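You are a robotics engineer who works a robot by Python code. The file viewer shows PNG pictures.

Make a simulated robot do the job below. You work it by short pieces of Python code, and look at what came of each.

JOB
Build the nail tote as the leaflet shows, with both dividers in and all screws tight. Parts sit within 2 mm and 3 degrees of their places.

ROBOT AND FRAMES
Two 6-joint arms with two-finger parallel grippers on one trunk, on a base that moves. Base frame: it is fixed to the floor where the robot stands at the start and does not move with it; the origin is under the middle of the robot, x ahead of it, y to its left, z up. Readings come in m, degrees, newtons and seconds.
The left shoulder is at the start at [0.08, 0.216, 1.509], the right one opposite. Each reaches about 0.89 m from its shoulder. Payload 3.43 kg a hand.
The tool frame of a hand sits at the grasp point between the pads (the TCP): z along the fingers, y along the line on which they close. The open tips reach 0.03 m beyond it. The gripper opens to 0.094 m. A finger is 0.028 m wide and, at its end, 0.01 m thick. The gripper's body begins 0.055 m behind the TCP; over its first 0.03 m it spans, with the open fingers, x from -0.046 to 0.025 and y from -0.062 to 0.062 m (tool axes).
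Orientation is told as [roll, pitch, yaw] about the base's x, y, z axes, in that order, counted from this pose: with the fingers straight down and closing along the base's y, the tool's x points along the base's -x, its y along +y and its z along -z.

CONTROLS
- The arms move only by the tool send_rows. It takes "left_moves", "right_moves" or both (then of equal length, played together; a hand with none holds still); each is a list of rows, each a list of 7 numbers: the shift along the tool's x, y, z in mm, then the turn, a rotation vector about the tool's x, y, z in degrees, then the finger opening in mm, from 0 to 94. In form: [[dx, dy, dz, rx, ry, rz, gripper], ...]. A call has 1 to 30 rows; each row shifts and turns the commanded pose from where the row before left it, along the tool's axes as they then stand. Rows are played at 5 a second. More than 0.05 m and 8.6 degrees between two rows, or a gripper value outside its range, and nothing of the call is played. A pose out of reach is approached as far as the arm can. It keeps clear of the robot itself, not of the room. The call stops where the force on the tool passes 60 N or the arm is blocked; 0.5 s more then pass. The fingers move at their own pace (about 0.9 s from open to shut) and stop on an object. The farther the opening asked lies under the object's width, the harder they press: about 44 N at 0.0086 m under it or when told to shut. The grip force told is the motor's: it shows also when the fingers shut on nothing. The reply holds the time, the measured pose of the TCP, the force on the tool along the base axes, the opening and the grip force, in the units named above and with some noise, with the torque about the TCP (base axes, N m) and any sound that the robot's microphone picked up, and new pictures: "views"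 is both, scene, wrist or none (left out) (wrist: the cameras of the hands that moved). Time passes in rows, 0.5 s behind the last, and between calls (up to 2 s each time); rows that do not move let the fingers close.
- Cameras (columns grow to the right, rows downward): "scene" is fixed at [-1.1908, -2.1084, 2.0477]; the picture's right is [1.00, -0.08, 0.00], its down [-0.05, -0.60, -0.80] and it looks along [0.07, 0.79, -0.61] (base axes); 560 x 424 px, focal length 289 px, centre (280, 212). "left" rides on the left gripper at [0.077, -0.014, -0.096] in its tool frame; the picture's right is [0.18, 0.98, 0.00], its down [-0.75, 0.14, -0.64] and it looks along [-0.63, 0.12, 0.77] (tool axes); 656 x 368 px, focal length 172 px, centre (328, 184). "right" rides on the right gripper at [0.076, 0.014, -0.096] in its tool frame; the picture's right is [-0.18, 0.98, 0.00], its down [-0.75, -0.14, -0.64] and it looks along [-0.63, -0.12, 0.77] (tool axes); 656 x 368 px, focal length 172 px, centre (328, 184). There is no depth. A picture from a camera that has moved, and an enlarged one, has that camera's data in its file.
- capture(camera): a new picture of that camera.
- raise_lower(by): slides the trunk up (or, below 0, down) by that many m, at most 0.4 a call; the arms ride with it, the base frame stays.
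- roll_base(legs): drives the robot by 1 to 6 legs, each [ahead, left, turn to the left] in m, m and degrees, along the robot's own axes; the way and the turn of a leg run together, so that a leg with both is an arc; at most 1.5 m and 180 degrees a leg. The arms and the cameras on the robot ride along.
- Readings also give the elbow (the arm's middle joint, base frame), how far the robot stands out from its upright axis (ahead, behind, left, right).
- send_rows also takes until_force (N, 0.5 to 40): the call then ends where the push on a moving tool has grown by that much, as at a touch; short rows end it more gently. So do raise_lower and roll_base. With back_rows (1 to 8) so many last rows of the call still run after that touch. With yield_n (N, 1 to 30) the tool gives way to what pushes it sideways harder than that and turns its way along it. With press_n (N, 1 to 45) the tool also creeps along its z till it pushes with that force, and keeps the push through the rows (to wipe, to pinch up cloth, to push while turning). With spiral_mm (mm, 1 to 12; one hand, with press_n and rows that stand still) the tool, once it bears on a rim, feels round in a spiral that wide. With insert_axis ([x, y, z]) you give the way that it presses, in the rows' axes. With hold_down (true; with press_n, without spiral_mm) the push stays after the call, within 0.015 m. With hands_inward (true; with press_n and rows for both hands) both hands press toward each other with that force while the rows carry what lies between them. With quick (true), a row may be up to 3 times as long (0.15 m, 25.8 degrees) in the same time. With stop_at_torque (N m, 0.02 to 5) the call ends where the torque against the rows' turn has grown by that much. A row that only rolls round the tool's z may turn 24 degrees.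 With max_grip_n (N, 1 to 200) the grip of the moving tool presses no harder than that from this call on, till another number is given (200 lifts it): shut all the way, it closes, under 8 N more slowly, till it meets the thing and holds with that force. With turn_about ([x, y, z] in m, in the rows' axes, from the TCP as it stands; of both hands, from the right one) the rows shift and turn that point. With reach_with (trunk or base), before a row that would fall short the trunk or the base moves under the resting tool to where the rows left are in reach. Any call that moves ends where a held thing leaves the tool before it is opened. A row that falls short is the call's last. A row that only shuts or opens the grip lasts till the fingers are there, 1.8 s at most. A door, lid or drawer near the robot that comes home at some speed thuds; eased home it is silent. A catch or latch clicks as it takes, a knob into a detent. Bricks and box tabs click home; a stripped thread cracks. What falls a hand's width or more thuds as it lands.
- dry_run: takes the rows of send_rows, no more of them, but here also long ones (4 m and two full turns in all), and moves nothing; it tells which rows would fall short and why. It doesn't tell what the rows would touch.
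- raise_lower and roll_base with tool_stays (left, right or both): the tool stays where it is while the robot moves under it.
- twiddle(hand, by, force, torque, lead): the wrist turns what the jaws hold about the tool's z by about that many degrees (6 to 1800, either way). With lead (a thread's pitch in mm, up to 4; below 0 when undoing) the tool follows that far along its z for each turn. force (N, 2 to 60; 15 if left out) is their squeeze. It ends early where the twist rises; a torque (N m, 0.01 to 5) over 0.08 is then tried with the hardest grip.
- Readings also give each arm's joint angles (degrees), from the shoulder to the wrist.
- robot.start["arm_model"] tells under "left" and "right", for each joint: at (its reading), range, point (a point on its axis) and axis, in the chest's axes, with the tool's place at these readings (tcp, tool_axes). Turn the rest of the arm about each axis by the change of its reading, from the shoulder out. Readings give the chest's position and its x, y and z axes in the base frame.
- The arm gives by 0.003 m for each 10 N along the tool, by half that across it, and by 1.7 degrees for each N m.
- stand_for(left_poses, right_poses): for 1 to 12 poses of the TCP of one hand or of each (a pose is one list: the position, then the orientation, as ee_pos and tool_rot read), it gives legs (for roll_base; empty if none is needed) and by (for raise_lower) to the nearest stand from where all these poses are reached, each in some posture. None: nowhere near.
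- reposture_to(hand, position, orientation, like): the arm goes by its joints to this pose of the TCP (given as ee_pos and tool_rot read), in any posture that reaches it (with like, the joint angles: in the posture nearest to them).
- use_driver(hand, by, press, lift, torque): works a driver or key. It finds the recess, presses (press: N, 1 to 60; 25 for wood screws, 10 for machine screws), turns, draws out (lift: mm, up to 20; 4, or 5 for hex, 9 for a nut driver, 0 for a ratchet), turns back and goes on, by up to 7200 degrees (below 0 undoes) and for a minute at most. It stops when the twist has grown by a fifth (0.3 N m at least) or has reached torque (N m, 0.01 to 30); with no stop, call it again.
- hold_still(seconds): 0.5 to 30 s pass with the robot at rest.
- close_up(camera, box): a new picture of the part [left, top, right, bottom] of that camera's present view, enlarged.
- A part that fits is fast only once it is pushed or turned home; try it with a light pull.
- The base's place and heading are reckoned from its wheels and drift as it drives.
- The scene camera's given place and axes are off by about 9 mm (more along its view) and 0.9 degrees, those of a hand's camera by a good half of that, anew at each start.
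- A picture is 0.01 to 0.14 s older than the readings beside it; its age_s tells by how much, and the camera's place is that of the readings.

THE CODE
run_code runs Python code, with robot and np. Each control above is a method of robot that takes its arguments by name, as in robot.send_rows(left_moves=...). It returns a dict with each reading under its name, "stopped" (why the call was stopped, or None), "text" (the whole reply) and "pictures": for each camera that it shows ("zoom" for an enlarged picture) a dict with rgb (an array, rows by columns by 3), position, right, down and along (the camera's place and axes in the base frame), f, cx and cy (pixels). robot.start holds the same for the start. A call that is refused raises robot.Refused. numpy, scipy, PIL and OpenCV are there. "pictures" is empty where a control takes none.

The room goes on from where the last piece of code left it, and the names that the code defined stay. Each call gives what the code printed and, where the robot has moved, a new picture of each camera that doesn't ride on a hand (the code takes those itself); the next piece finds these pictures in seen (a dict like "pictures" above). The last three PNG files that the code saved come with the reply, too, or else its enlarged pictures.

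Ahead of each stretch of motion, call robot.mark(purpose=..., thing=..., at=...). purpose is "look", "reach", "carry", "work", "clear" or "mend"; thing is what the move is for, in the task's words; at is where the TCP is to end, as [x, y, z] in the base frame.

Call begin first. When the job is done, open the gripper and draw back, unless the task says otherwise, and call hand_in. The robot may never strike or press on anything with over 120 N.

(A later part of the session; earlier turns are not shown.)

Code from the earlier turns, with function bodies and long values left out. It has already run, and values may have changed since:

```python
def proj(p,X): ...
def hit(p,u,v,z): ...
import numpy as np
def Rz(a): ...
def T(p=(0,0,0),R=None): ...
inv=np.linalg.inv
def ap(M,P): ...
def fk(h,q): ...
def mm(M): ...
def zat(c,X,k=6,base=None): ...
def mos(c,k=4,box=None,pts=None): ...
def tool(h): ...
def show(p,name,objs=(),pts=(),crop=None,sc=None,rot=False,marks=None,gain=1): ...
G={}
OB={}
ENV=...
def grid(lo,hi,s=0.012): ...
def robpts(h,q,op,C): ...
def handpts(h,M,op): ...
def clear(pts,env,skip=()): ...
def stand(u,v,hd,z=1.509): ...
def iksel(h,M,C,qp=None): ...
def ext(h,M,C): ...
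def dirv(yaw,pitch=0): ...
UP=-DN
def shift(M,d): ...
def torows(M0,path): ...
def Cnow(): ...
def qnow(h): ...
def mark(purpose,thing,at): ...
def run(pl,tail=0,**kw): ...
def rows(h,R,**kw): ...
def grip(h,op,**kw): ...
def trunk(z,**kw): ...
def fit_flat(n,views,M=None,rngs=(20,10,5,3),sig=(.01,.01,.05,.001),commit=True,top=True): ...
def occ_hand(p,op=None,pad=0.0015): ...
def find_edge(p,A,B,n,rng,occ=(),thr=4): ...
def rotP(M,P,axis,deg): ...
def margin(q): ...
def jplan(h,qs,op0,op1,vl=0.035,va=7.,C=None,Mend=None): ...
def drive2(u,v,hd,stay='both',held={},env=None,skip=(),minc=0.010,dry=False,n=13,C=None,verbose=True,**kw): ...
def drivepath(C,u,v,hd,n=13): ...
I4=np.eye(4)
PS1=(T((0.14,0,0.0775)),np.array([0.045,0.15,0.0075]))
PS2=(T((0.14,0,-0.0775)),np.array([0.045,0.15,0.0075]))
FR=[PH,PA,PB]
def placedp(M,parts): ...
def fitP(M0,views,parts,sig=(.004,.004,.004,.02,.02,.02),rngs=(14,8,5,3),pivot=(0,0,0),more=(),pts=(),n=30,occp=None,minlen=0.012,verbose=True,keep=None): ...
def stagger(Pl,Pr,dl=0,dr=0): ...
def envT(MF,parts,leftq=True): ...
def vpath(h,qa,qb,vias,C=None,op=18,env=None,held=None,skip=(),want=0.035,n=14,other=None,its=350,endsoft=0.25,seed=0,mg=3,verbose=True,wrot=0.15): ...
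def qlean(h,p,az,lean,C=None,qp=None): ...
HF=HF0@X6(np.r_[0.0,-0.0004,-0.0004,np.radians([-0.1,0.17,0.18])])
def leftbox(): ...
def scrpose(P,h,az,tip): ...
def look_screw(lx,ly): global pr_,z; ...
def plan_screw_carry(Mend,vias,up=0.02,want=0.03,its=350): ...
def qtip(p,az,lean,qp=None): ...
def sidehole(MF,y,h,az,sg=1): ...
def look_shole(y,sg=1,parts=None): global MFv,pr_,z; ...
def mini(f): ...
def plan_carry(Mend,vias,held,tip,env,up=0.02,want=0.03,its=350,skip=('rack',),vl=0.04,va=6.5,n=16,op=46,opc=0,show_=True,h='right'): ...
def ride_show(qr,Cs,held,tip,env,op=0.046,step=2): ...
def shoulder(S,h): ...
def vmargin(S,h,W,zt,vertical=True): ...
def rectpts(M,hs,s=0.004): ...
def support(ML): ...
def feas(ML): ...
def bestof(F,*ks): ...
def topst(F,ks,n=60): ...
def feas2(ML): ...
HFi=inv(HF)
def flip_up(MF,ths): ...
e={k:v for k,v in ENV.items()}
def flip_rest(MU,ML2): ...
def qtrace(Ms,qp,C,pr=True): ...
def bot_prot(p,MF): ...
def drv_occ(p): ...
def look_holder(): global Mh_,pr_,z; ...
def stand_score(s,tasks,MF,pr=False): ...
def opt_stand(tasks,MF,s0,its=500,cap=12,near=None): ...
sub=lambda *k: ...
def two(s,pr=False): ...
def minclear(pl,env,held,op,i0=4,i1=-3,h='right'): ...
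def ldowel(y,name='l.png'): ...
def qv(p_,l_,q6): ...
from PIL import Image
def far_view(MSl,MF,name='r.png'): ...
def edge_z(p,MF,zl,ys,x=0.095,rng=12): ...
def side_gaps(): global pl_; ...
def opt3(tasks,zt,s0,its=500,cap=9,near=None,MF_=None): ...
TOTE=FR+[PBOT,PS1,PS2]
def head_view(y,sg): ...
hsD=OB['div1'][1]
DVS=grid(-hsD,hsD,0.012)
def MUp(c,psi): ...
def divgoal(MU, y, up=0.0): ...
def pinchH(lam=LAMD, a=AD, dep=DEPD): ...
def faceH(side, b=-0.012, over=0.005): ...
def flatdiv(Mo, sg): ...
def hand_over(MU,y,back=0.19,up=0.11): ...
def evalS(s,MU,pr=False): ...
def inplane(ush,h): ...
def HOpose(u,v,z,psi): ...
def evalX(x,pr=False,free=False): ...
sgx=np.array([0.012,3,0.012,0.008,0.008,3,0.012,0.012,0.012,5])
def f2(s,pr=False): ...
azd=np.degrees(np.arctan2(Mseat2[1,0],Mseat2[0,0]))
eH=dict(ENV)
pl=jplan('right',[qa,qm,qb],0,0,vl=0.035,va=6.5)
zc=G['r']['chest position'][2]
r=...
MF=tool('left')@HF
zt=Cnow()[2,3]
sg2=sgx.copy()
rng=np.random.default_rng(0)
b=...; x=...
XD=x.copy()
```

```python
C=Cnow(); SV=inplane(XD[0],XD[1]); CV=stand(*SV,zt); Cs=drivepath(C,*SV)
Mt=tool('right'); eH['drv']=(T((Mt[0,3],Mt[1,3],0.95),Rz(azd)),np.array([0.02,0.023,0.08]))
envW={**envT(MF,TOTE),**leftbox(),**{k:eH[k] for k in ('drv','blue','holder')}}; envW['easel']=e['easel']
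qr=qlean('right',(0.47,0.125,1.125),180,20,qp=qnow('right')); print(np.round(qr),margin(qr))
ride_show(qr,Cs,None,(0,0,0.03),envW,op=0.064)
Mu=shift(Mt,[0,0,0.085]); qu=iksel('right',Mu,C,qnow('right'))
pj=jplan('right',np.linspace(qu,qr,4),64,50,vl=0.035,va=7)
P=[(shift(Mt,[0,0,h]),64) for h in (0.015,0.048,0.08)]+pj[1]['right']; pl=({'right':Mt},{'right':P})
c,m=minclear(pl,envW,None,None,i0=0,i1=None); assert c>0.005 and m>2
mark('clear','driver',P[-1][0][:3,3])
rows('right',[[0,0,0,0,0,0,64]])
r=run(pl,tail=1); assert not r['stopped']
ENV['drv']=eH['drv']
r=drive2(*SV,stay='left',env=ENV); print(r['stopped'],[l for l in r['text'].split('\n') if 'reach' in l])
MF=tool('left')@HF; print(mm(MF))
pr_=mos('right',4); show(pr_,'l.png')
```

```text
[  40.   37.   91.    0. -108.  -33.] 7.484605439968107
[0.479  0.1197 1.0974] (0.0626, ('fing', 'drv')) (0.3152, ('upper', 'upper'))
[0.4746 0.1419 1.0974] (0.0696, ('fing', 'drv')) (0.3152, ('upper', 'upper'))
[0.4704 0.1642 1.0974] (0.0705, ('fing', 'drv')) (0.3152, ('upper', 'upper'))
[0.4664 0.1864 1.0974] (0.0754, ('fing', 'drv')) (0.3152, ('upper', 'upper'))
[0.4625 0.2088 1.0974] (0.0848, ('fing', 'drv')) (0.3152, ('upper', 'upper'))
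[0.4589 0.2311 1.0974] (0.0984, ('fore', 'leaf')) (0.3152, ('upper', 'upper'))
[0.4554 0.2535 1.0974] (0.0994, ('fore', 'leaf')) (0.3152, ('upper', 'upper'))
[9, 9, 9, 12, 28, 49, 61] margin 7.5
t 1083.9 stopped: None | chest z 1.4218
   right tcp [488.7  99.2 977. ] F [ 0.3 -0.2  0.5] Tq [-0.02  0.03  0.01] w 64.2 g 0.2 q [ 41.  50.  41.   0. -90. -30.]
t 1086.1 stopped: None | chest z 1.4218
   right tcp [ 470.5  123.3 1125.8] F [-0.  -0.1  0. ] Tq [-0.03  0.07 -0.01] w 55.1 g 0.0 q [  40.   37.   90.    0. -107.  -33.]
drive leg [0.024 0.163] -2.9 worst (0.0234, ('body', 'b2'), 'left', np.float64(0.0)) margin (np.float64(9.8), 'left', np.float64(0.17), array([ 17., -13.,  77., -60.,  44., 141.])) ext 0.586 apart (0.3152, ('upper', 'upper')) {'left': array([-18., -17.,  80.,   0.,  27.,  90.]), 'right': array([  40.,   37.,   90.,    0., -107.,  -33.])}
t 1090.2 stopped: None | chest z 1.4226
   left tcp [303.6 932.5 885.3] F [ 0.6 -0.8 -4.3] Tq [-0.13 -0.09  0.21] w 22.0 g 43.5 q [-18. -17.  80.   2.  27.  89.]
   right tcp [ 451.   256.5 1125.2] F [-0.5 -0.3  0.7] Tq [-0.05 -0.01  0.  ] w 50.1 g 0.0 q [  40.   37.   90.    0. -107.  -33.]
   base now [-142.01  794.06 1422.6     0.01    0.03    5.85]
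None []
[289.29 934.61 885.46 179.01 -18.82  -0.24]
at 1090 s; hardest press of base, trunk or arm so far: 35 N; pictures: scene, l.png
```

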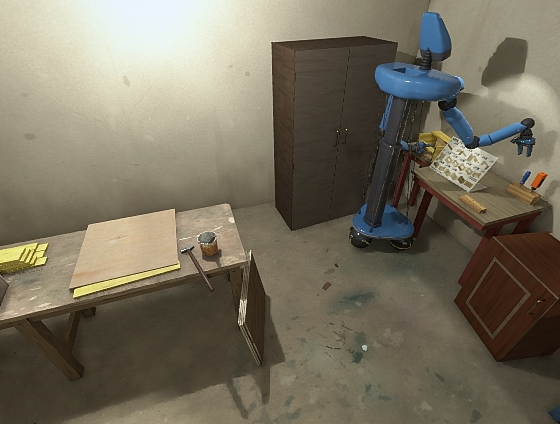

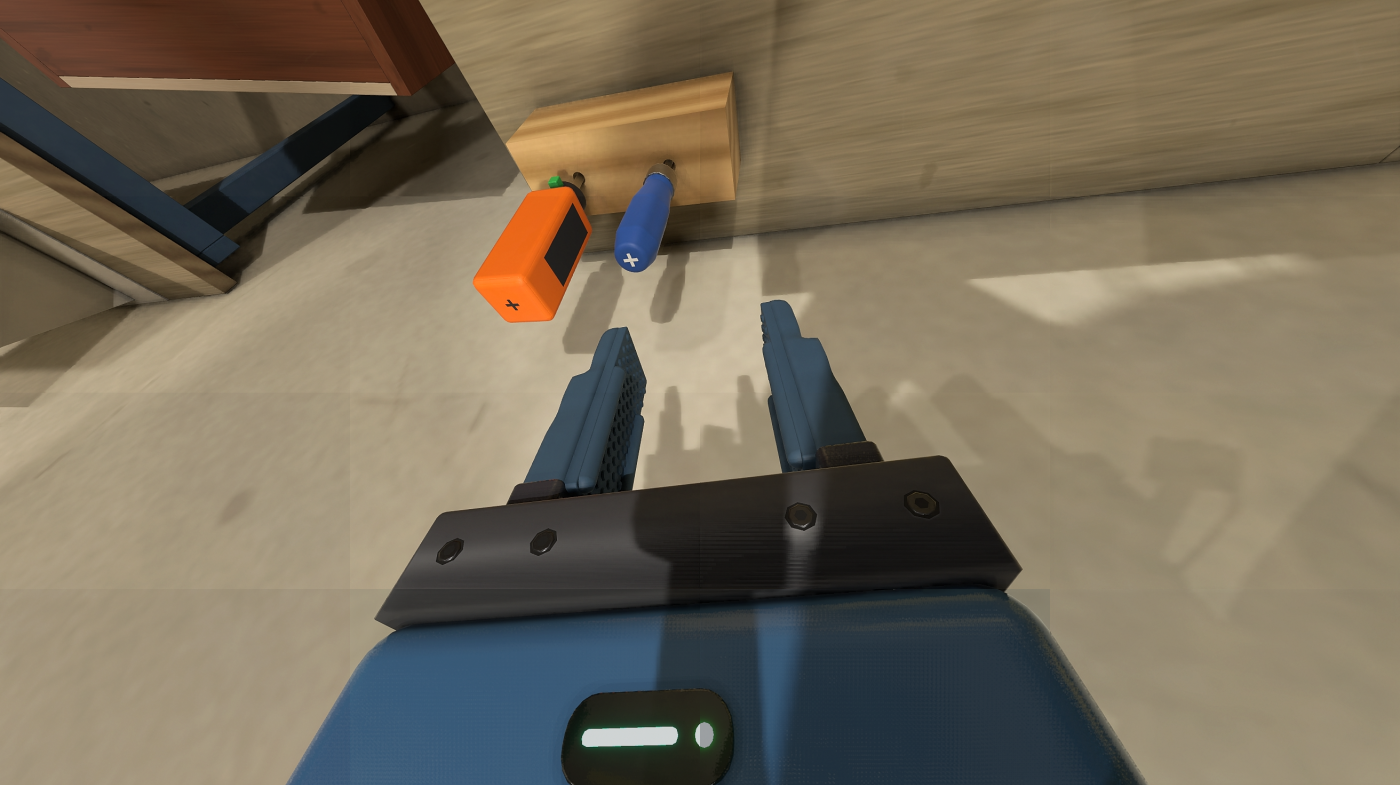

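```python
C=Cnow(); MF=tool('left')@HF; MU=MUp((0.505,0.903),-2.5)
TP2=np.vstack([ap(a,grid(-h,h,0.02)) for a,h in TOTE])
yaw=np.degrees(np.arctan2(MF[1,0],MF[0,0])); yax=dirv(yaw+90); piv=ap(MF,(0.185,0,0.085))
def up_path(ths):
    out=[]; M90=rotP(MF,piv,yax,90); d=MU[:3,3]-M90[:3,3]; dpsi=-2.5-yaw
    for th in ths:
        M=rotP(MF,piv,yax,th); s=np.clip((th-50)/40,0,1); ss=s*s*(3-2*s)*0.5+0.5*s
        M=shift(rotP(M,ap(M,(0.0144,0,0)),UP,dpsi*ss),np.array([d[0],d[1],0])*ss)
        low=ap(M,[(0.185,y,zz) for y in (-0.15,0.15) for zz in (-0.085,0.085)])[:,2].min()
        out.append(shift(M,[0,0,0.8+0.013*min(1,s*4)-low]))
    return out
ths=[2,7.5,15.5,23,30,37,44,50,56,62,69,76,82,87,90]
FU2=up_path(ths); Ml_=FU2[-1]; FU2[-1]=shift(MU,[0,0,0.011])
FU2+=[shift(MU,[0,0,h]) for h in (0.007,0.004,0.0015,-0.0007)]
e=dict(ENV); e['div1']=OB['div1']; e['div2']=OB['div2']; e['easel']=envW['easel']
e3={k:v for k,v in e.items() if k not in('b1','b2')}
qp=qnow('left')
for M in FU2:
    q=iksel('left',M@HFi,C,qp)
    if abs(q[4])>4: qp=q.copy(); qp[5]+=qp[3]; qp[3]=0
    print(np.round((M@HFi)[:3,3],4),np.round(q),round(margin(q),1),round(ext('left',M@HFi,C),3),clear({'f':(ap(M,TP2),0)},e3))
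```

```text
[0.3066 0.9319 0.8913] [-18. -18.  83.   2.  23.  88.] 24.7 0.559 (0.0104, ('f', 'div1'))
[0.3159 0.9299 0.9069] [-18. -19.  91.   4.  10.  86.] 25.6 0.53 (0.0127, ('f', 'div1'))
[0.332  0.9265 0.9278] [-18. -18. 100.  -5.  -7.  95.] 25.0 0.495 (0.0228, ('f', 'div1'))
[0.3495 0.9228 0.9452] [-18. -16. 105.  -1. -23.  91.] 22.8 0.472 (0.029, ('f', 'easel'))
[0.3677 0.9189 0.9591] [-18. -11. 108.  -1. -37.  91.] 19.3 0.46 (0.029, ('f', 'easel'))
[0.3874 0.9147 0.9707] [-18.  -6. 109.  -1. -50.  91.] 14.8 0.458 (0.029, ('f', 'easel'))
[0.4084 0.9103 0.9798] [-18.   1. 107.  -0. -62.  90.] 13.5 0.467 (0.015, ('f', 'wall'))
[0.4271 0.9063 0.9854] [-18.   7. 103.  -0. -70.  90.] 20.0 0.482 (0.0032, ('f', 'wall'))
[0.4411 0.9048 0.9968] [-18.  13. 100.  -1. -79.  91.] 29.9 0.495 (-0.0002, ('f', 'wall'))
[0.4531 0.9044 1.0035] [-18.  18.  96.  -1. -86.  92.] 28.9 0.512 (0.0014, ('f', 'wall'))
[0.4656 0.9048 1.0027] [-18.  24.  88.  -2. -92.  94.] 23.2 0.54 (0.0079, ('f', 'wall'))
[0.4775 0.9053 0.999 ] [-18.  30.  80.  -2. -96.  96.] 19.2 0.571 (0.0173, ('f', 'wall'))
[0.4883 0.9053 0.9936] [-17.  35.  70.  -1. -98.  97.] 17.5 0.6 (0.0261, ('f', 'wall'))
[0.4983 0.9047 0.9876] [-17.  41.  59.  -1. -97.  98.] 17.6 0.628 (0.0328, ('f', 'wall'))
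[0.505  0.904  0.9816] [-17.  45.  51.  -0. -96.  98.] 19.0 0.645 (0.0315, ('f', 'div1'))
[0.505  0.904  0.9776] [-17.  45.  51.  -0. -95.  98.] 19.8 0.647 (0.0311, ('f', 'div1'))
[0.505  0.904  0.9746] [-17.  45.  50.  -0. -95.  98.] 20.3 0.648 (0.0311, ('f', 'div1'))
[0.505  0.904  0.9721] [-17.  45.  49.  -0. -94.  98.] 20.8 0.649 (0.0311, ('f', 'div1'))
[0.505  0.904  0.9699] [-17.  45.  49.  -0. -94.  98.] 21.2 0.65 (0.0311, ('f', 'div1'))
at 1090 s; hardest press of base, trunk or arm so far: 35 N; pictures: none, as the robot has not moved
```

```python
def up_path(ths):
    out=[]; M90=rotP(MF,piv,yax,90); dpsi=-2.5-yaw; pe=ap(MU,(0.185,0,0.085))
    for th in ths:
        M=rotP(MF,piv,yax,th); s=np.clip((th-20)/45,0,1); ss=s*s*(3-2*s)*0.5+0.5*s
        M=shift(rotP(M,piv,UP,dpsi*ss),(pe-piv)*[1,1,0]*ss)
        low=ap(M,[(0.185,y,zz) for y in (-0.15,0.15) for zz in (-0.085,0.085)])[:,2].min()
        out.append(shift(M,[0,0,0.8+0.011*np.clip((th-17)/25,0,1)-low]))
    return out
FU2=up_path(ths); FU2[-1]=shift(MU,[0,0,0.010]); FU2+=[shift(MU,[0,0,h]) for h in (0.0065,0.004,0.0015,-0.0007)]
qp=qnow('left')
for M in FU2:
    q=iksel('left',M@HFi,C,qp)
    if abs(q[4])>4: qp=q.copy(); qp[5]+=qp[3]; qp[3]=0
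    print(np.round((M@HFi)[:3,3],4),np.round(q),round(margin(q),1),clear({'f':(ap(M,TP2),0)},e3),clear({'f':(ap(M,TP2),0)},{'w':ENV['wall']})[0])
P=[(M@HFi,0) for M in FU2]; R=torows(tool('left'),P); print(np.round(np.linalg.norm(np.array(R)[:,3:6],axis=1),1))
print(robot.dry_run(left_moves=R)['text'])
```

```text
[0.3066 0.9319 0.8913] [-18. -18.  83.   2.  23.  88.] 24.7 (0.0104, ('f', 'div1')) 0.1245
[0.3159 0.9299 0.9069] [-18. -19.  91.   4.  10.  86.] 25.6 (0.0127, ('f', 'div1')) 0.1086
[0.332  0.9265 0.9278] [-18. -18. 100.  -5.  -7.  95.] 25.0 (0.0228, ('f', 'div1')) 0.0859
[0.3473 0.9224 0.9478] [-19. -16. 106.  -3. -24.  93.] 23.2 (0.0286, ('f', 'easel')) 0.0683
[0.3583 0.9178 0.9649] [-20. -13. 110.  -5. -38.  96.] 20.8 (0.0274, ('f', 'easel')) 0.0598
[0.369  0.9136 0.9795] [-21.  -8. 113.  -7. -52.  98.] 17.0 (0.0261, ('f', 'easel')) 0.0553
[0.3803 0.9104 0.9908] [-21.  -3. 113.  -7. -65.  99.] 12.6 (0.0252, ('f', 'easel')) 0.0536
[0.391  0.9086 0.9964] [-21.   2. 111.  -7. -74. 100.] 13.3 (0.0247, ('f', 'easel')) 0.0533
[0.4033 0.9078 1.    ] [-21.   8. 108.  -6. -82. 100.] 19.5 (0.0246, ('f', 'easel')) 0.0532
[0.4175 0.9075 1.0015] [-20.  13. 103.  -5. -88. 100.] 26.5 (0.0246, ('f', 'easel')) 0.0523
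[0.4388 0.9069 1.0007] [-19.  20.  94.  -4. -94. 100.] 21.1 (0.025, ('f', 'easel')) 0.0467
[0.4617 0.9059 0.997 ] [-18.  27.  83.  -2. -97.  99.] 17.8 (0.0311, ('f', 'easel')) 0.0405
[0.4809 0.905  0.9916] [-17.  34.  72.  -1. -98.  99.] 16.8 (0.0315, ('f', 'div1')) 0.0372
[0.4964 0.9044 0.9856] [-17.  40.  60.  -1. -97.  98.] 17.6 (0.0315, ('f', 'div1')) 0.0358
[0.505  0.904  0.9806] [-17.  45.  51.  -0. -96.  98.] 19.2 (0.0313, ('f', 'div1')) 0.0355
[0.505  0.904  0.9771] [-17.  45.  50.  -0. -95.  98.] 19.9 (0.0311, ('f', 'div1')) 0.0355
[0.505  0.904  0.9746] [-17.  45.  50.  -0. -95.  98.] 20.3 (0.0311, ('f', 'div1')) 0.0355
[0.505  0.904  0.9721] [-17.  45.  49.  -0. -94.  98.] 20.8 (0.0311, ('f', 'div1')) 0.0355
[0.505  0.904  0.9699] [-17.  45.  49.  -0. -94.  98.] 21.2 (0.0311, ('f', 'div1')) 0.0355
[2.  5.5 8.  7.5 7.1 7.2 7.2 6.2 6.2 6.1 7.  7.  6.  5.  2.8 0.  0.  0.  0. ]
every row is in reach
at 1090 s; hardest press of base, trunk or arm so far: 35 N; pictures: scene
```

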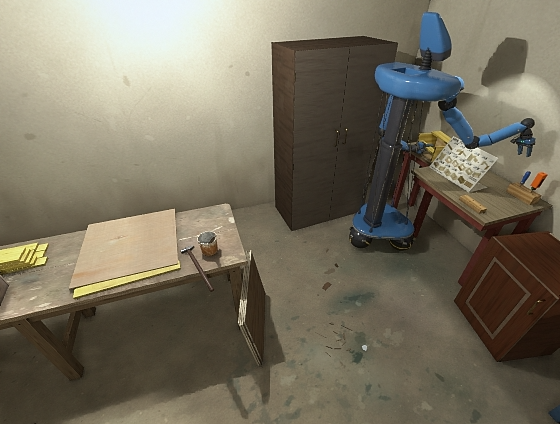

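```python
MU=MUp((0.505,0.909),-2.5)
FU2=up_path(ths); FU2[-1]=shift(MU,[0,0,0.010]); FU2+=[shift(MU,[0,0,h]) for h in (0.0065,0.004,0.0015,-0.0007)]
P=[(M@HFi,0) for M in FU2]
print(min(clear({'f':(ap(M,TP2),0)},e3) for M in FU2[2:]))
mark('carry','tote: stand it upright',(MU@HFi)[:3,3])
r=run(({'left':tool('left')},{'left':P}),tail=2); print(r['text'][-260:])
MF=tool('left')@HF; print(mm(inv(MU)@MF))
pl_=mos('left',4); pl_['occ']=occ_hand(pl_)
show(pl_,'l.png',objs=placedp(MF,FR+[PS1,PS2])+[OB['div1'],OB['div2']])
```

```text
(0.0228, ('f', 'div1'))
t 1094.8 stopped: None | chest z 1.4235
   left tcp [505.6 911.5 973.1] F [ 2.6  1.1 -4.8] Tq [0.02 0.21 0.01] w 22.0 g 44.2 q [-16.  45.  50.  -0. -94.  98.]
ing: [0.0001, -0.0263, 18.4]
stands out: [0.709, 0.381, 0.323, 0.638]
chest position: [0.0061, -0.025, 1.4235]
chest axes: [[0.9484, 0.317, -0.0012], [-0.317, 0.9484, 0.0], [0.0011, 0.0003, 1.0]]
hardest press of base, trunk or arm so far: 35 N
stops so far: 1
[-2.56 -1.61 -0.57  0.04 -0.07  0.04]
at 1095 s; hardest press of base, trunk or arm so far: 35 N; pictures: scene, l.png
```

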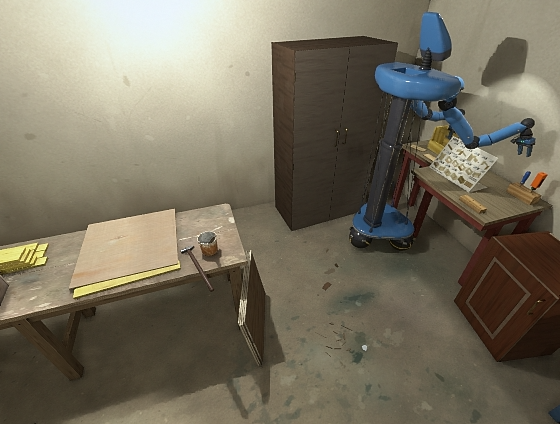

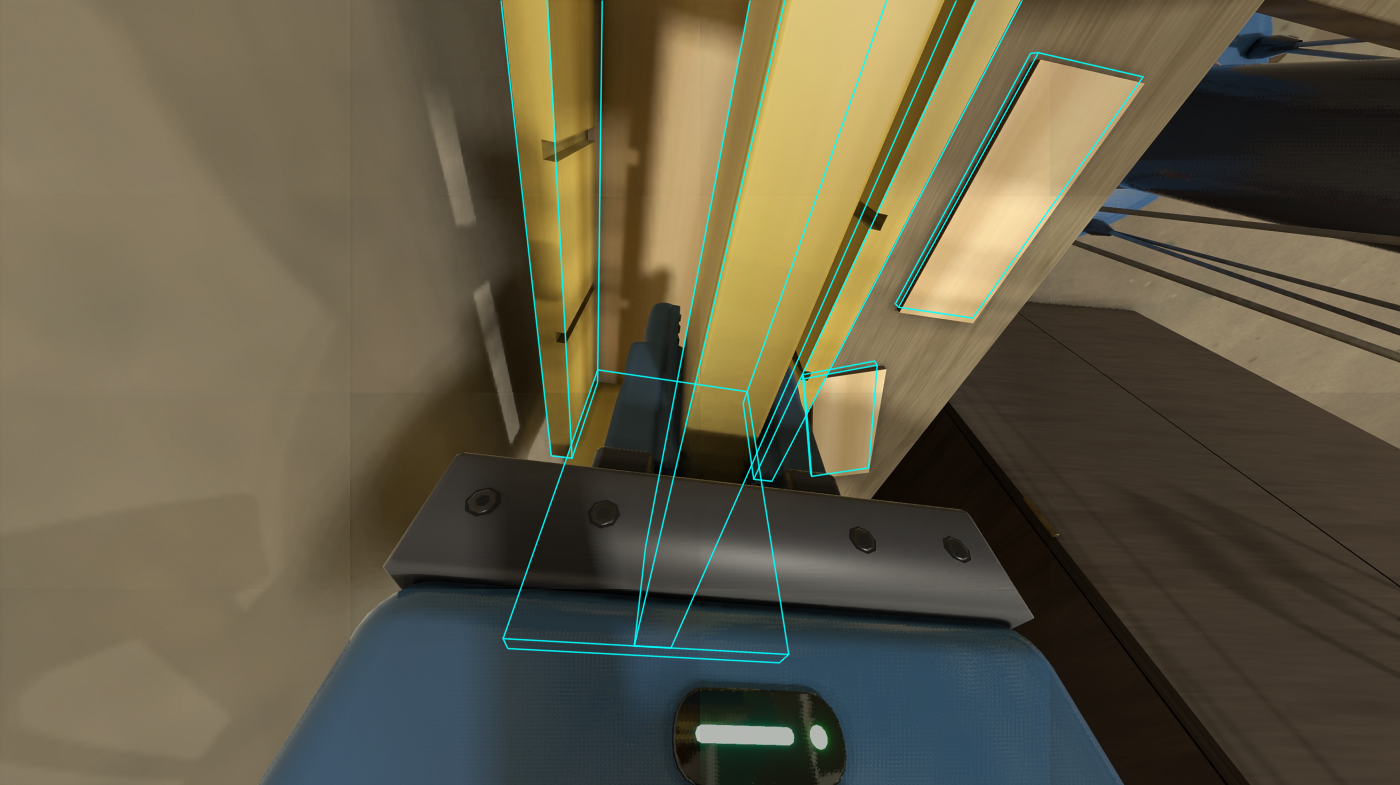

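```python
MFl=pl_['WO']@pl_['toolO']@HF
pl_['occ']=occ_hand(pl_)+placedp(MFl,TOTE)
D2=fit_flat('div2',[pl_],commit=False,rngs=(16,10,5,3)); D1=fit_flat('div1',[pl_],commit=False,rngs=(16,10,5,3))
ims=[]
for y,sg in ((0.045,-1),(0.045,1),(-0.045,-1)):
    P_=ap(MFl,(0.095,y,sg*0.073)); zl=zat('left',P_,6); Mz=zl['WO']@zl['toolO']@HF; u,v=proj(zl,ap(Mz,(0.095,y,sg*0.073)))
    show(zl,'g%d.png'%len(ims),pts=[ap(Mz,(0.095,y+a,sg*b)) for a in (-0.00345,0.00345) for b in (0.07,0.075)],crop=(u-60,v-50,u+60,v+50),sc=4,gain=1.3); ims.append(np.array(Image.open('g%d.png'%len(ims))))
Image.fromarray(np.hstack([i[:396,:476] for i in ims])).save('r.png')
r_=robot.close_up(camera='scene',box=[425,132,505,193]); im=r_['pictures']['zoom']['rgb']
Image.fromarray(im).resize((im.shape[1]*2,im.shape[0]*2),Image.LANCZOS).save('a.png')
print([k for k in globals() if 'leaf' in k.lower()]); import os; print(sorted(os.listdir('.'))[-40:])
```

```text
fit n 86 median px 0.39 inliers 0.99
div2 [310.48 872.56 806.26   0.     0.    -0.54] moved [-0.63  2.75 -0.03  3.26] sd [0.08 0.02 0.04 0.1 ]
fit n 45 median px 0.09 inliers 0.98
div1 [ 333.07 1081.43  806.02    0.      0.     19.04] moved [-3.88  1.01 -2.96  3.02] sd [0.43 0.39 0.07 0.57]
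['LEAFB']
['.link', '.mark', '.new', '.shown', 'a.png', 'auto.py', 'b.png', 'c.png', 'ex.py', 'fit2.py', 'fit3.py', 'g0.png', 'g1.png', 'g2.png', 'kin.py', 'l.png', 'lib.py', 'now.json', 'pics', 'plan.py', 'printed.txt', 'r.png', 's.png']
at 1095 s; hardest press of base, trunk or arm so far: 35 N; pictures: g2.png, r.png, a.png
```

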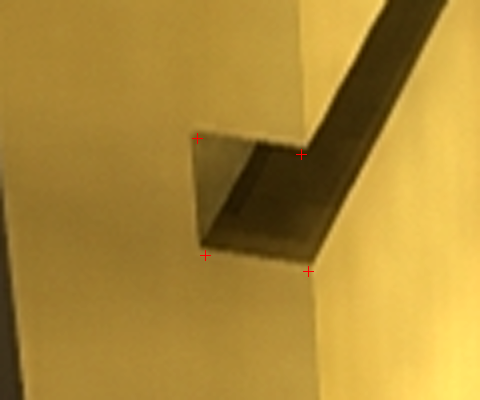

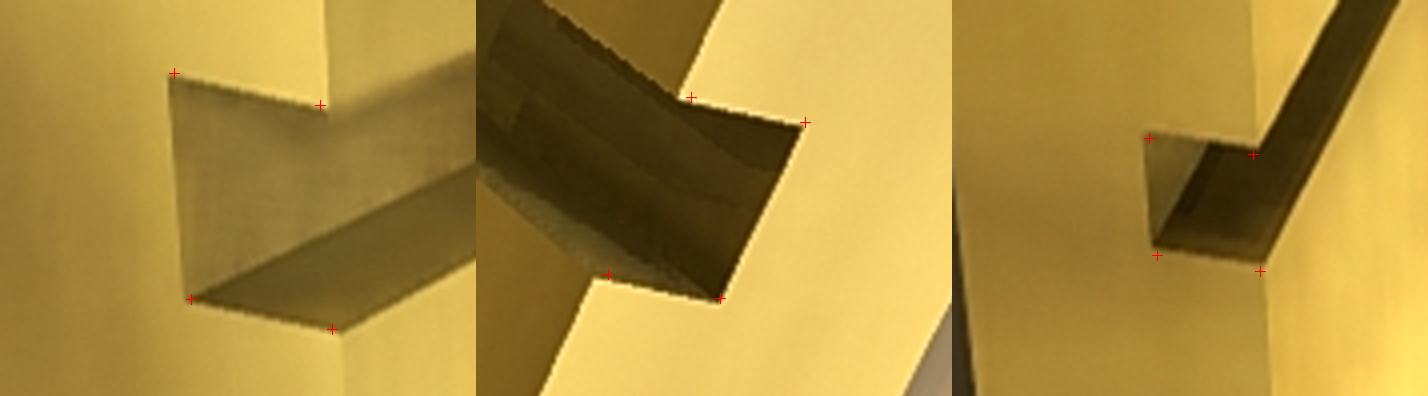

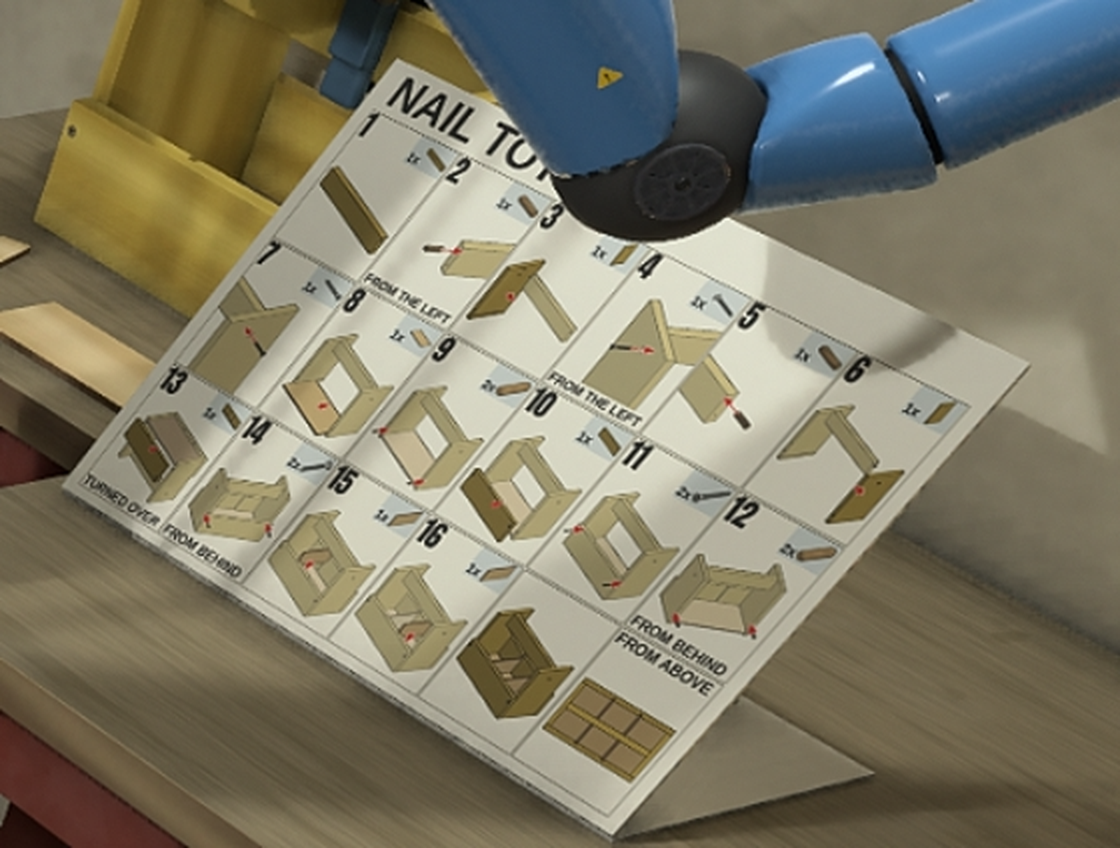

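```python
C=Cnow(); MU=MUp(MFl[:2,3],np.degrees(np.arctan2(-MFl[1,2],-MFl[0,2]))); print(mm(MU),mm(MFl))
DV2=T((D2[0,3],D2[1,3],0.803),Rz(-0.5)); DV1=T((0.336,1.083,0.803),Rz(22))
eU={**envT(MU,TOTE)}; eU['easel']=e['easel']
def qm_(h,M,qp):
    q=iksel(h,M,C,np.array(qp,float)); return (None if q is None else (np.round(q).tolist(),round(min(margin(q),(0.677-ext(h,M,C))*400),1)))
for a in [(0.32,0.915,0.926,20),(0.32,0.93,0.926,25),(0.32,0.90,0.926,15)]:
    Hd=HOpose(*a); print(a,qm_('left',Hd@faceH(1),[10,10,90,90,-90,0]),qm_('right',Hd@pinchH(),[-30,10,100,0,-90,30]),qm_('right',shift(Hd@pinchH(),[0,0,0.04]),[-30,10,100,0,-90,30]),clear({'d':(ap(Hd,DVS),0)},eU),clear(handpts('left',Hd@faceH(1),0.08),eU))
Mpk=DV2@faceH(1); print(mm(Mpk),qm_('left',Mpk,[-20,10,80,0,-90,-70]),clear(handpts('left',Mpk,0.08),{k:v for k,v in eU.items() if k!='b2'}))
Ml=tool('left'); Mu=shift(Ml,[0,0,0.078]); qu=iksel('left',Mu,C,qnow('left'))
Mhv=shift(Mpk,[0,0,0.03]); qh=iksel('left',Mhv,C,np.array([-20,10,80,0,-90,-70.]))
v1=qlean('left',(0.40,0.90,1.04),0,8,qp=qu); v1[5]=50; v2=qlean('left',(0.30,0.885,0.95),0,0,qp=qu); v2[5]=-30
c,Q=vpath('left',qu,qh,[v1,v2],env=eU,op=70,want=0.03,its=400,n=24,mg=3,wrot=0.05)
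for q in Q[::2]: print(np.round(q),np.round((C@fk('left',q)[3])[:3,3],3),clear(robpts('left',q,0.07,C),eU))
```

```text
[ 505.64  910.58  985.   -125.99    2.79  125.99] [ 505.64  910.58  987.56 -125.93    2.83  126.09]
(0.32, 0.915, 0.926, 20) ([14.0, 5.0, 66.0, 90.0, -90.0, -19.0], 25.0) ([-44.0, 5.0, 109.0, -10.0, -97.0, 27.0], np.float64(6.0)) ([-44.0, 8.0, 114.0, -10.0, -104.0, 26.0], np.float64(8.2)) (0.031, ('d', 't4')) (0.064, ('body', 'b2'))
(0.32, 0.93, 0.926, 25) ([16.0, 2.0, 69.0, 91.0, -87.0, -19.0], np.float64(25.3)) ([-44.0, 6.0, 108.0, -8.0, -96.0, 22.0], np.float64(6.8)) ([-44.0, 9.0, 113.0, -8.0, -103.0, 21.0], np.float64(9.5)) (0.0341, ('d', 't4')) (0.064, ('body', 'b2'))
(0.32, 0.9, 0.926, 15) ([12.0, 8.0, 62.0, 89.0, -92.0, -20.0], np.float64(22.4)) ([-44.0, 4.0, 110.0, -11.0, -98.0, 31.0], np.float64(5.6)) ([-44.0, 7.0, 115.0, -12.0, -105.0, 30.0], np.float64(7.3)) (0.0283, ('d', 't4')) (0.064, ('body', 'b2'))
[310.37 860.56 831.   127.83 126.72   0.  ] ([-27.0, 11.0, 79.0, -0.0, -90.0, -69.0], np.float64(22.0)) (0.0443, ('body', 't4'))
vpath cost 0.522 ends 0.028 0.031
[ -16.   46.   62.   -0. -108.   97.] [0.506 0.912 1.051] (0.0281, ('fing', 't0'))
[ -18.   38.   77.   -5. -106.   93.] [0.496 0.911 1.06 ] (0.0313, ('fing', 't0'))
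[ -19.   31.   90.   -8. -105.   86.] [0.477 0.913 1.072] (0.0419, ('fing', 't0'))
[ -20.   25.  101.  -10. -103.   76.] [0.452 0.917 1.083] (0.0546, ('fing', 't0'))
[ -20.   20.  109.   -9. -103.   60.] [0.428 0.92  1.083] (0.0638, ('fing', 't0'))
[ -19.   16.  111.   -6. -102.   37.] [0.407 0.92  1.068] (0.0645, ('fing', 't0'))
[ -18.   14.  111.   -0. -102.   12.] [0.39  0.916 1.041] (0.0821, ('fing', 't0'))
[ -17.   12.  108.    5. -102.  -14.] [0.375 0.909 1.01 ] (0.082, ('fing', 't0'))
[ -17.   12.  103.    9. -102.  -36.] [0.361 0.9   0.977] (0.0625, ('fing', 't4'))
[ -18.   11.   99.    9. -101.  -51.] [0.348 0.89  0.946] (0.0378, ('fing', 't4'))
[-20.  11.  94.   8. -99. -60.] [0.336 0.879 0.916] (0.0343, ('fing', 't4'))
[-24.  11.  89.   4. -97. -65.] [0.323 0.869 0.888] (0.0424, ('fing', 't4'))
[-27.  11.  84.  -0. -95. -69.] [0.31  0.861 0.861] (0.031, ('fing', 'b2'))
at 1095 s; hardest press of base, trunk or arm so far: 35 N; pictures: none, as the robot has not moved
```

```python
mark('clear','tote handle',Mu[:3,3])
rows('left',[[0,0,1.5,0,0,0,0],[0,0,0,0,0,0,44]])
Ml=tool('left'); pj=jplan('left',Q,44,82,vl=0.04,va=8)
P=[(shift(Ml,[0,0,0.02]),44),(shift(Ml,[0,0,0.055]),44)]+pj[1]['left']; pl=({'left':Ml},{'left':P})
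c,m=minclear(pl,eU,None,None,i0=2,i1=None,h='left'); assert c>0.015 and m>2
mark('reach','first divider',Mpk[:3,3])
r=run(pl,tail=1); print([l for l in r['text'].split('\n') if 'reach' in l])
def look_div(Mi,name='l.png'):
    global pl_
    pl_=mos('left',4); pl_['occ']=occ_hand(pl_); Mt=pl_['WO']@pl_['toolO']
    Mv=fitP(Mi,[pl_],[(I4,hsD)],(0.004,0.004,0.003,0.003,0.003,0.02),(16,9,5,3))
    show(pl_,name,objs=[(Mv,hsD)]+placedp(MU,FR+[PS1])); print('tool in divider',mm(inv(Mv)@Mt),'wanted',mm(faceH(1))); return Mv,Mt
Dv,Mt=look_div(DV2)
```

```text
t 1095.7 stopped: None | chest z 1.4229
   left tcp [505.4 912.2 968.3] F [-0.8  0.7  0. ] Tq [-0.01 -0.03  0.  ] w 43.7 g 0.1 q [-16.  45.  49.  -0. -94.  98.]
[13, 13, 18, 24, 35, 46, 55, 61, 66, 66, 66, 67, 69, 74, 81, 84, 84, 84, 84, 81, 71, 60, 48, 36, 31, 36, 42, 31] margin 7.9
t 1101.8 stopped: None | chest z 1.4229
   left tcp [307.6 858.9 859.2] F [-0.  -0.2  0.3] Tq [ 0.    0.02 -0.01] w 81.9 g 0.1 q [-28.  11.  84.  -0. -95. -68.]
[]
fit n 122 median px 0.33 inliers 0.90
  delta [-0.28  1.86 -0.71 -0.73  0.35 -0.11] sd [0.02 0.02 0.05 0.06 0.13 0.02] 
tool in divider [  -2.83  -16.3    56.68 -126.99 -127.02   -1.35] wanted [  0.   -12.    28.   127.28 127.28   0.  ]
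at 1102 s; hardest press of base, trunk or arm so far: 35 N; pictures: scene, l.png
```

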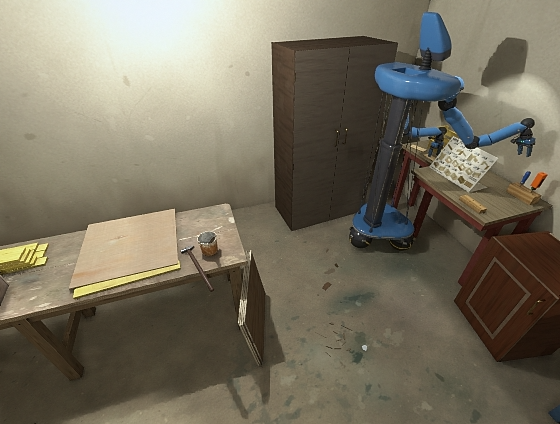

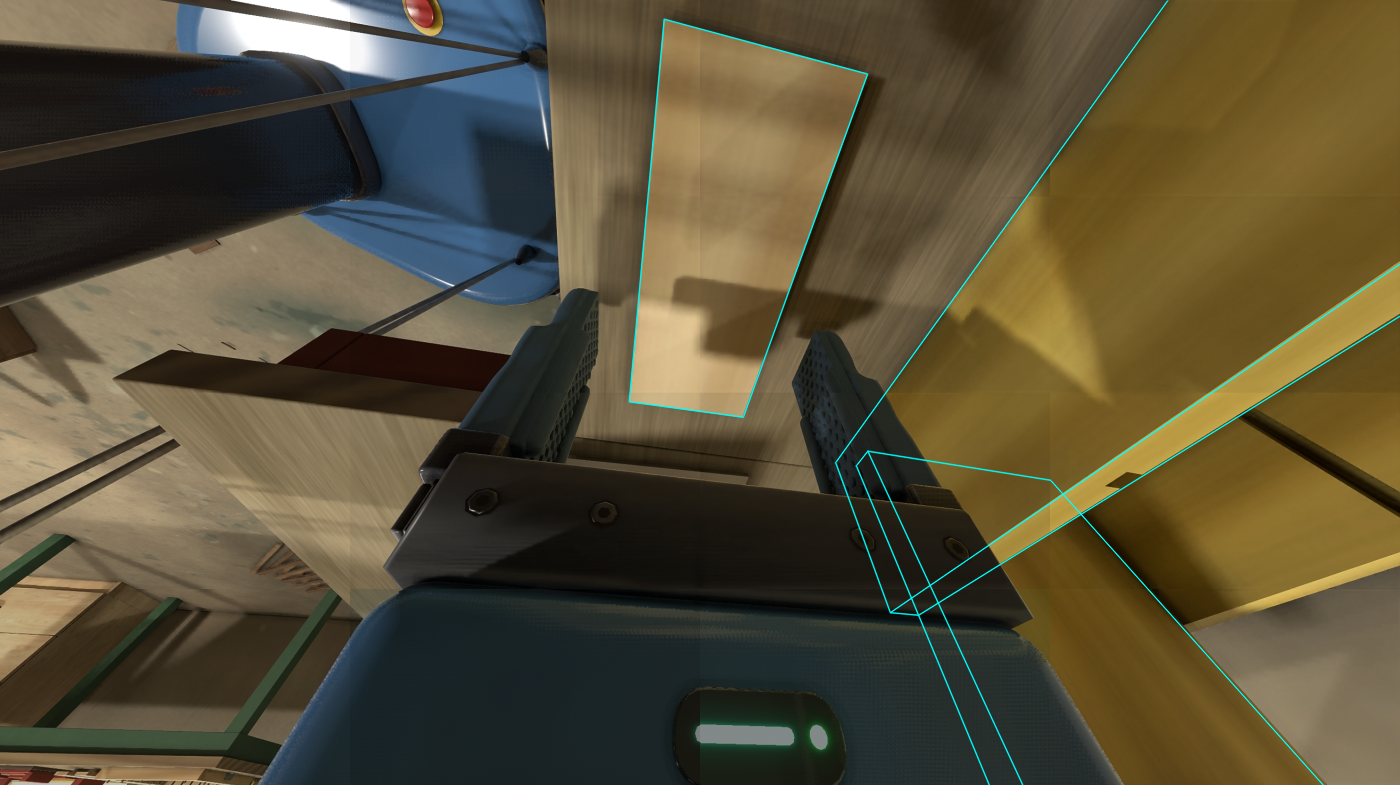

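```python
MUv=fitP(MU,[pl_],FR+[PS1,PS2],(0.003,0.003,0.003,0.003,0.005,0.005),(10,6,4,3)); print(mm(MUv),'bench z',ap(MUv,(0.185,0,0.085))[2])
def edges_flat(p,M,ztop):
    out={}
    for nm_,(A,B,ax) in dict(xp=((0.032,-0.06),(0.032,0.06),0),xm=((-0.032,-0.06),(-0.032,0.06),0),yp=((-0.025,0.0745),(0.025,0.0745),1),ym=((-0.025,-0.0745),(0.025,-0.0745),1)).items():
        uv=np.array(find_edge(p,ap(M,(*A,0.003)),ap(M,(*B,0.003)),24,6,occ=p['occ']))
        Mf=T((M[0,3],M[1,3],ztop),Rz(np.degrees(np.arctan2(M[1,0],M[0,0]))))
        L=np.array([ap(inv(Mf),hit(p,a,b,ztop)) for a,b in uv[:,:2]]); k=np.polyfit(L[:,1-ax],L[:,ax],1); out[nm_]=(round(k[1]*1000,2),round(np.degrees(k[0]),2))
    print(ztop,out,'W',out['xp'][0]-out['xm'][0],'L',out['yp'][0]-out['ym'][0])
zb_=ap(MUv,(0.185,0,0.085))[2]
for zt_ in (zb_+0.006,0.806): edges_flat(pl_,Dv,zt_)
```

```text
fit n 175 median px 0.09 inliers 0.99
  delta [ 0.35 -1.47  0.05  0.07  0.06  0.08] sd [0.03 0.12 0.04 0.04 0.01 0.02] 
[ 505.66  912.05  984.65 -126.06    2.96  125.93] bench z 0.7995619951160519
0.8055619951160519 {'xp': (np.float64(31.65), np.float64(0.01)), 'xm': (np.float64(-31.92), np.float64(0.01)), 'yp': (np.float64(74.44), np.float64(0.01)), 'ym': (np.float64(-75.28), np.float64(-0.07))} W 63.57 L 149.72
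0.806 {'xp': (np.float64(31.5), np.float64(0.01)), 'xm': (np.float64(-31.89), np.float64(0.01)), 'yp': (np.float64(74.4), np.float64(0.01)), 'ym': (np.float64(-74.88), np.float64(-0.07))} W 63.39 L 149.28
at 1102 s; hardest press of base, trunk or arm so far: 35 N; pictures: none, as the robot has not moved
```

```python
hsD=np.array([0.03185,0.075,0.003]); DVS=grid(-hsD,hsD,0.012)
Dv=fitP(T((Dv[0,3],Dv[1,3],0.8026),Rz(-0.6)),[pl_],[(I4,hsD)],(0.004,0.004,0.003,0.001,0.001,0.02),(8,5,3)); Mt=pl_['WO']@pl_['toolO']
Mpk=Dv@faceH(1); print(mm(inv(Dv)@Mt))
R=torows(Mt,[(shift(Mpk,[0,0,h]),82) for h in (0.016,0.004)]); print(np.round(R,1))
rows('left',R)
r=rows('left',[[0,0,1.3,0,0,0,82]]*6,until_force=3)
Dv,Mt=look_div(Dv)
```

```text
fit n 127 median px 0.06 inliers 1.00
  delta [-0.1  -0.54 -0.34 -0.01 -0.01 -0.02] sd [0.01 0.01 0.04 0.04 0.05 0.02] 
[  -2.38  -15.06   56.92 -127.16 -127.21   -0.17]
[[ 3.   2.4 12.9 -0.  -0.2  0.  82. ]
 [ 0.  -0.  12.   0.  -0.   0.  82. ]]
t 1102.6 stopped: None | chest z 1.4229
   left tcp [312.  860.1 832.9] F [ 0.1 -0.2 -0.4] Tq [-0.01  0.03 -0.01] w 81.9 g 0.0 q [-27.  11.  79.  -0. -90. -69.]
t 1104.4 stopped: stopped in row 6 (left hand): the force on the tool changed by as much as was asked; the commanded pose now lies on the row's line, as far along as the tool got | chest z 1.4229
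   left tcp [311.5 860.3 831.1] F [ 1.  -0.7  1.1] Tq [-0.03  0.01  0.01] w 81.9 g 0.0 q [-27.  12.  78.  -0. -90. -69.]
   > stopped in row 6 (left hand): the force on the tool changed by as much as was asked; the commanded pose now lies on the row's line, as far along as the tool got
fit n 128 median px 0.05 inliers 1.00
  delta [ 1.03 -1.42  2.09 -0.04 -0.05  0.02] sd [0.01 0.01 0.04 0.03 0.1  0.01] 
tool in divider [   0.55  -12.14   26.7  -127.05 -127.33   -0.14] wanted [  0.   -12.    28.   127.28 127.28   0.  ]
at 1104 s; hardest press of base, trunk or arm so far: 35 N; pictures: scene, l.png
```

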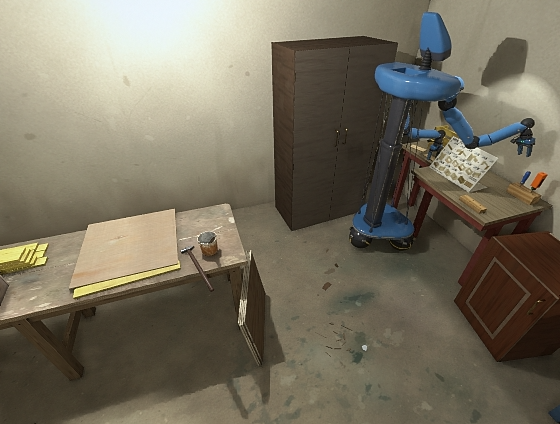

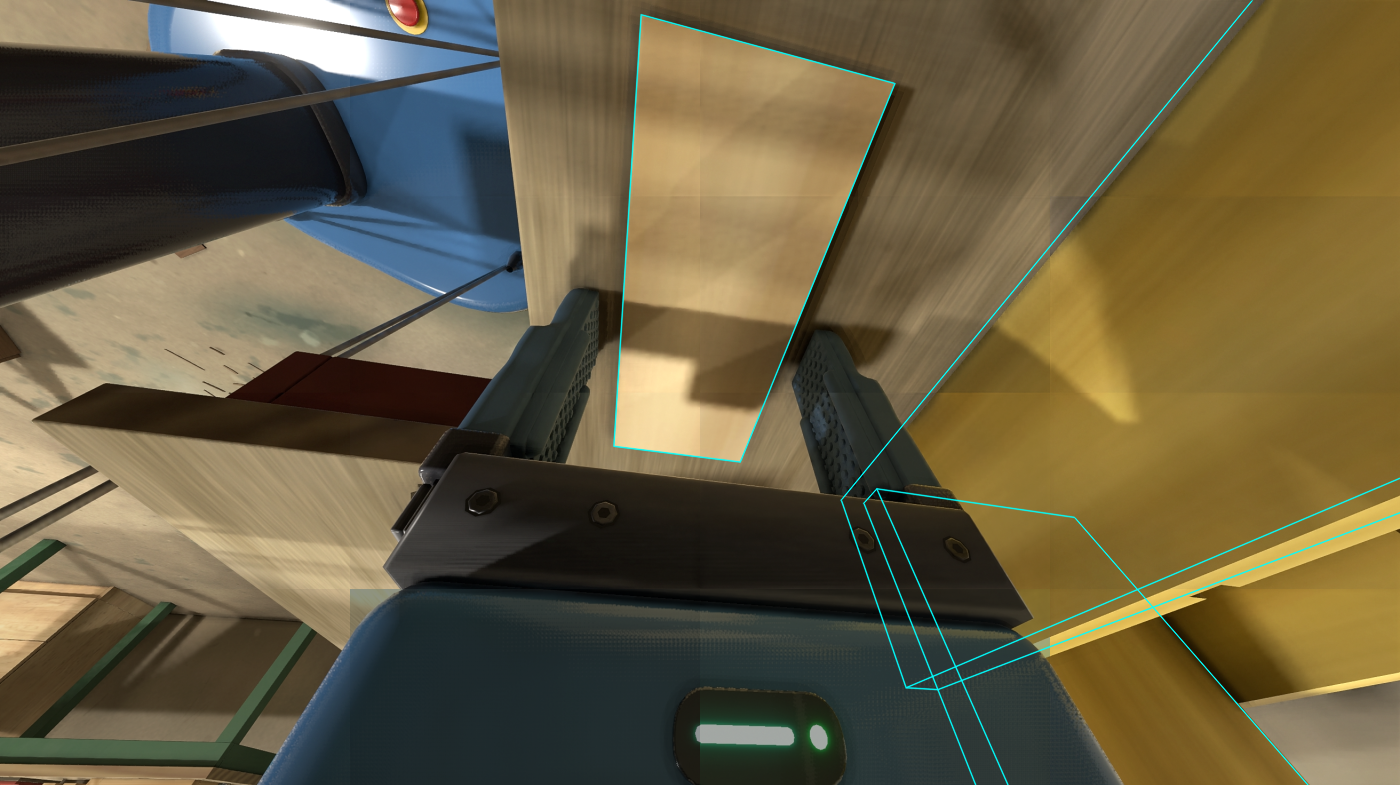

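```python
mark('work','grip the first divider',tool('left')[:3,3])
rows('left',[[0,0,-0.7,0,0,0,82]]); r=grip('left',0)
Dv,Mt=look_div(Dv); HLD=inv(Mt)@Dv; HLDp=ap(HLD,DVS)
C=Cnow(); MU=MUp(MUv[:2,3],np.degrees(np.arctan2(-MUv[1,2],-MUv[0,2])))
eU={**envT(MU,TOTE)}; eU['easel']=e['easel']; eU['div1']=(DV1,hsD)
Hd=HOpose(0.32,0.93,0.926,25); Mpres=Hd@inv(HLD); Mpre=shift(Hd@pinchH(),[0,0,0.036])
def plan_present(Mt,Mpres,env,its=300):
    Mu=shift(Mt,[0,0,0.025]); qa=iksel('left',Mu,C,qnow('left')); qb=iksel('left',Mpres,C,np.array([16,2,69,91,-87,-19.]))
    vm=(qa+qb)/2; vm[2]+=12; vm[1]-=2
    c,Q=vpath('left',qa,qb,[vm],env=env,held=HLDp,op=64,want=0.025,its=its,n=16,mg=4)
    pj=jplan('left',Q,0,0,vl=0.04,va=7.5)
    return [(shift(Mt,[0,0,0.008]),0),(Mu,0)]+pj[1]['left']
PL=plan_present(Mt,Mpres,eU); print(len(PL)); minclear(({'left':Mt},{'left':PL}),eU,HLDp,64,h='left')
qa=qnow('right'); qb=iksel('right',Mpre,C,np.array([-44,9,113,-8,-103,21.]))
vias=[qlean('right',(0.44,0.56,1.17),185,32,qp=qa),qlean('right',(0.35,0.82,1.12),200,30,qp=qa)]; print(np.round(vias))
c,Q=vpath('right',qa,qb,vias,env=eU,op=30,want=0.05,its=450,n=26,mg=3)
PR=jplan('right',Q,50,26,vl=0.046,va=8)[1]['right']; print(len(PR)); minclear(({'right':tool('right')},{'right':PR}),eU,None,None)
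mini(stagger)
```

```text
t 1105.4 stopped: None | chest z 1.4229
   left tcp [311.8 860.2 831.3] F [ 0.2  0.3 -0.5] Tq [-0.01  0.02  0.  ] w 81.9 g 0.0 q [-27.  12.  78.  -0. -90. -69.]
t 1107.0 stopped: None | chest z 1.4229
   left tcp [311.7 860.7 829.8] F [-1.  -0.4  2. ] Tq [ 0.03 -0.03 -0.03] w 62.6 g 43.9 q [-27.  12.  78.   0. -90. -69.]
fit n 99 median px 0.04 inliers 1.00
  delta [ 0.47  0.15 -1.29 -0.01 -0.06  0.12] sd [0.02 0.01 0.04 0.03 0.1  0.02] 
tool in divider [  0.24 -11.9   26.71 127.14 127.39  -0.32] wanted [  0.   -12.    28.   127.28 127.28   0.  ]
vpath cost 0.486 ends 0.025 0.034
22
[8, 25, 26, 27, 29, 30, 30, 29, 28, 27, 26, 27, 29, 33, 38, 38, 37, 36, 35, 34, 34, 34] margin 14.2
[[   9.   22.  125.   -0. -114.  -10.]
 [ -25.   13.  126.   -0. -110.   12.]]
vpath cost 0.852 ends 0.099 0.103
18
[95, 88, 85, 79, 74, 71, 70, 69, 68, 67, 55, 51, 52, 65, 87, 97, 103, 103] margin 3.1
## stagger (Pl, Pr, dl=0, dr=0)
   tool + NULL 'left' (1) tool + NULL 'right' (1) ('left', 'right') c2 =>M0 G 'op' [] =>o
   M0 'left' [] o 'left' [] t2 l1 dl * list + NULL Pl (1) + =>A, M0 'right' [] o 'right' [] t2 l1 dr * list + NULL Pr (1) + =>B max + NULL len + NULL A (1) len + NULL B (1) (2) =>N
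   M0, A A -1 [] l1 N len + NULL A (1) - * + B, B -1 [] l1 N len + NULL B (1) - * + ('left', 'right') c2 t2 RET
at 1107 s; hardest press of base, trunk or arm so far: 35 N; pictures: scene, l.png
```

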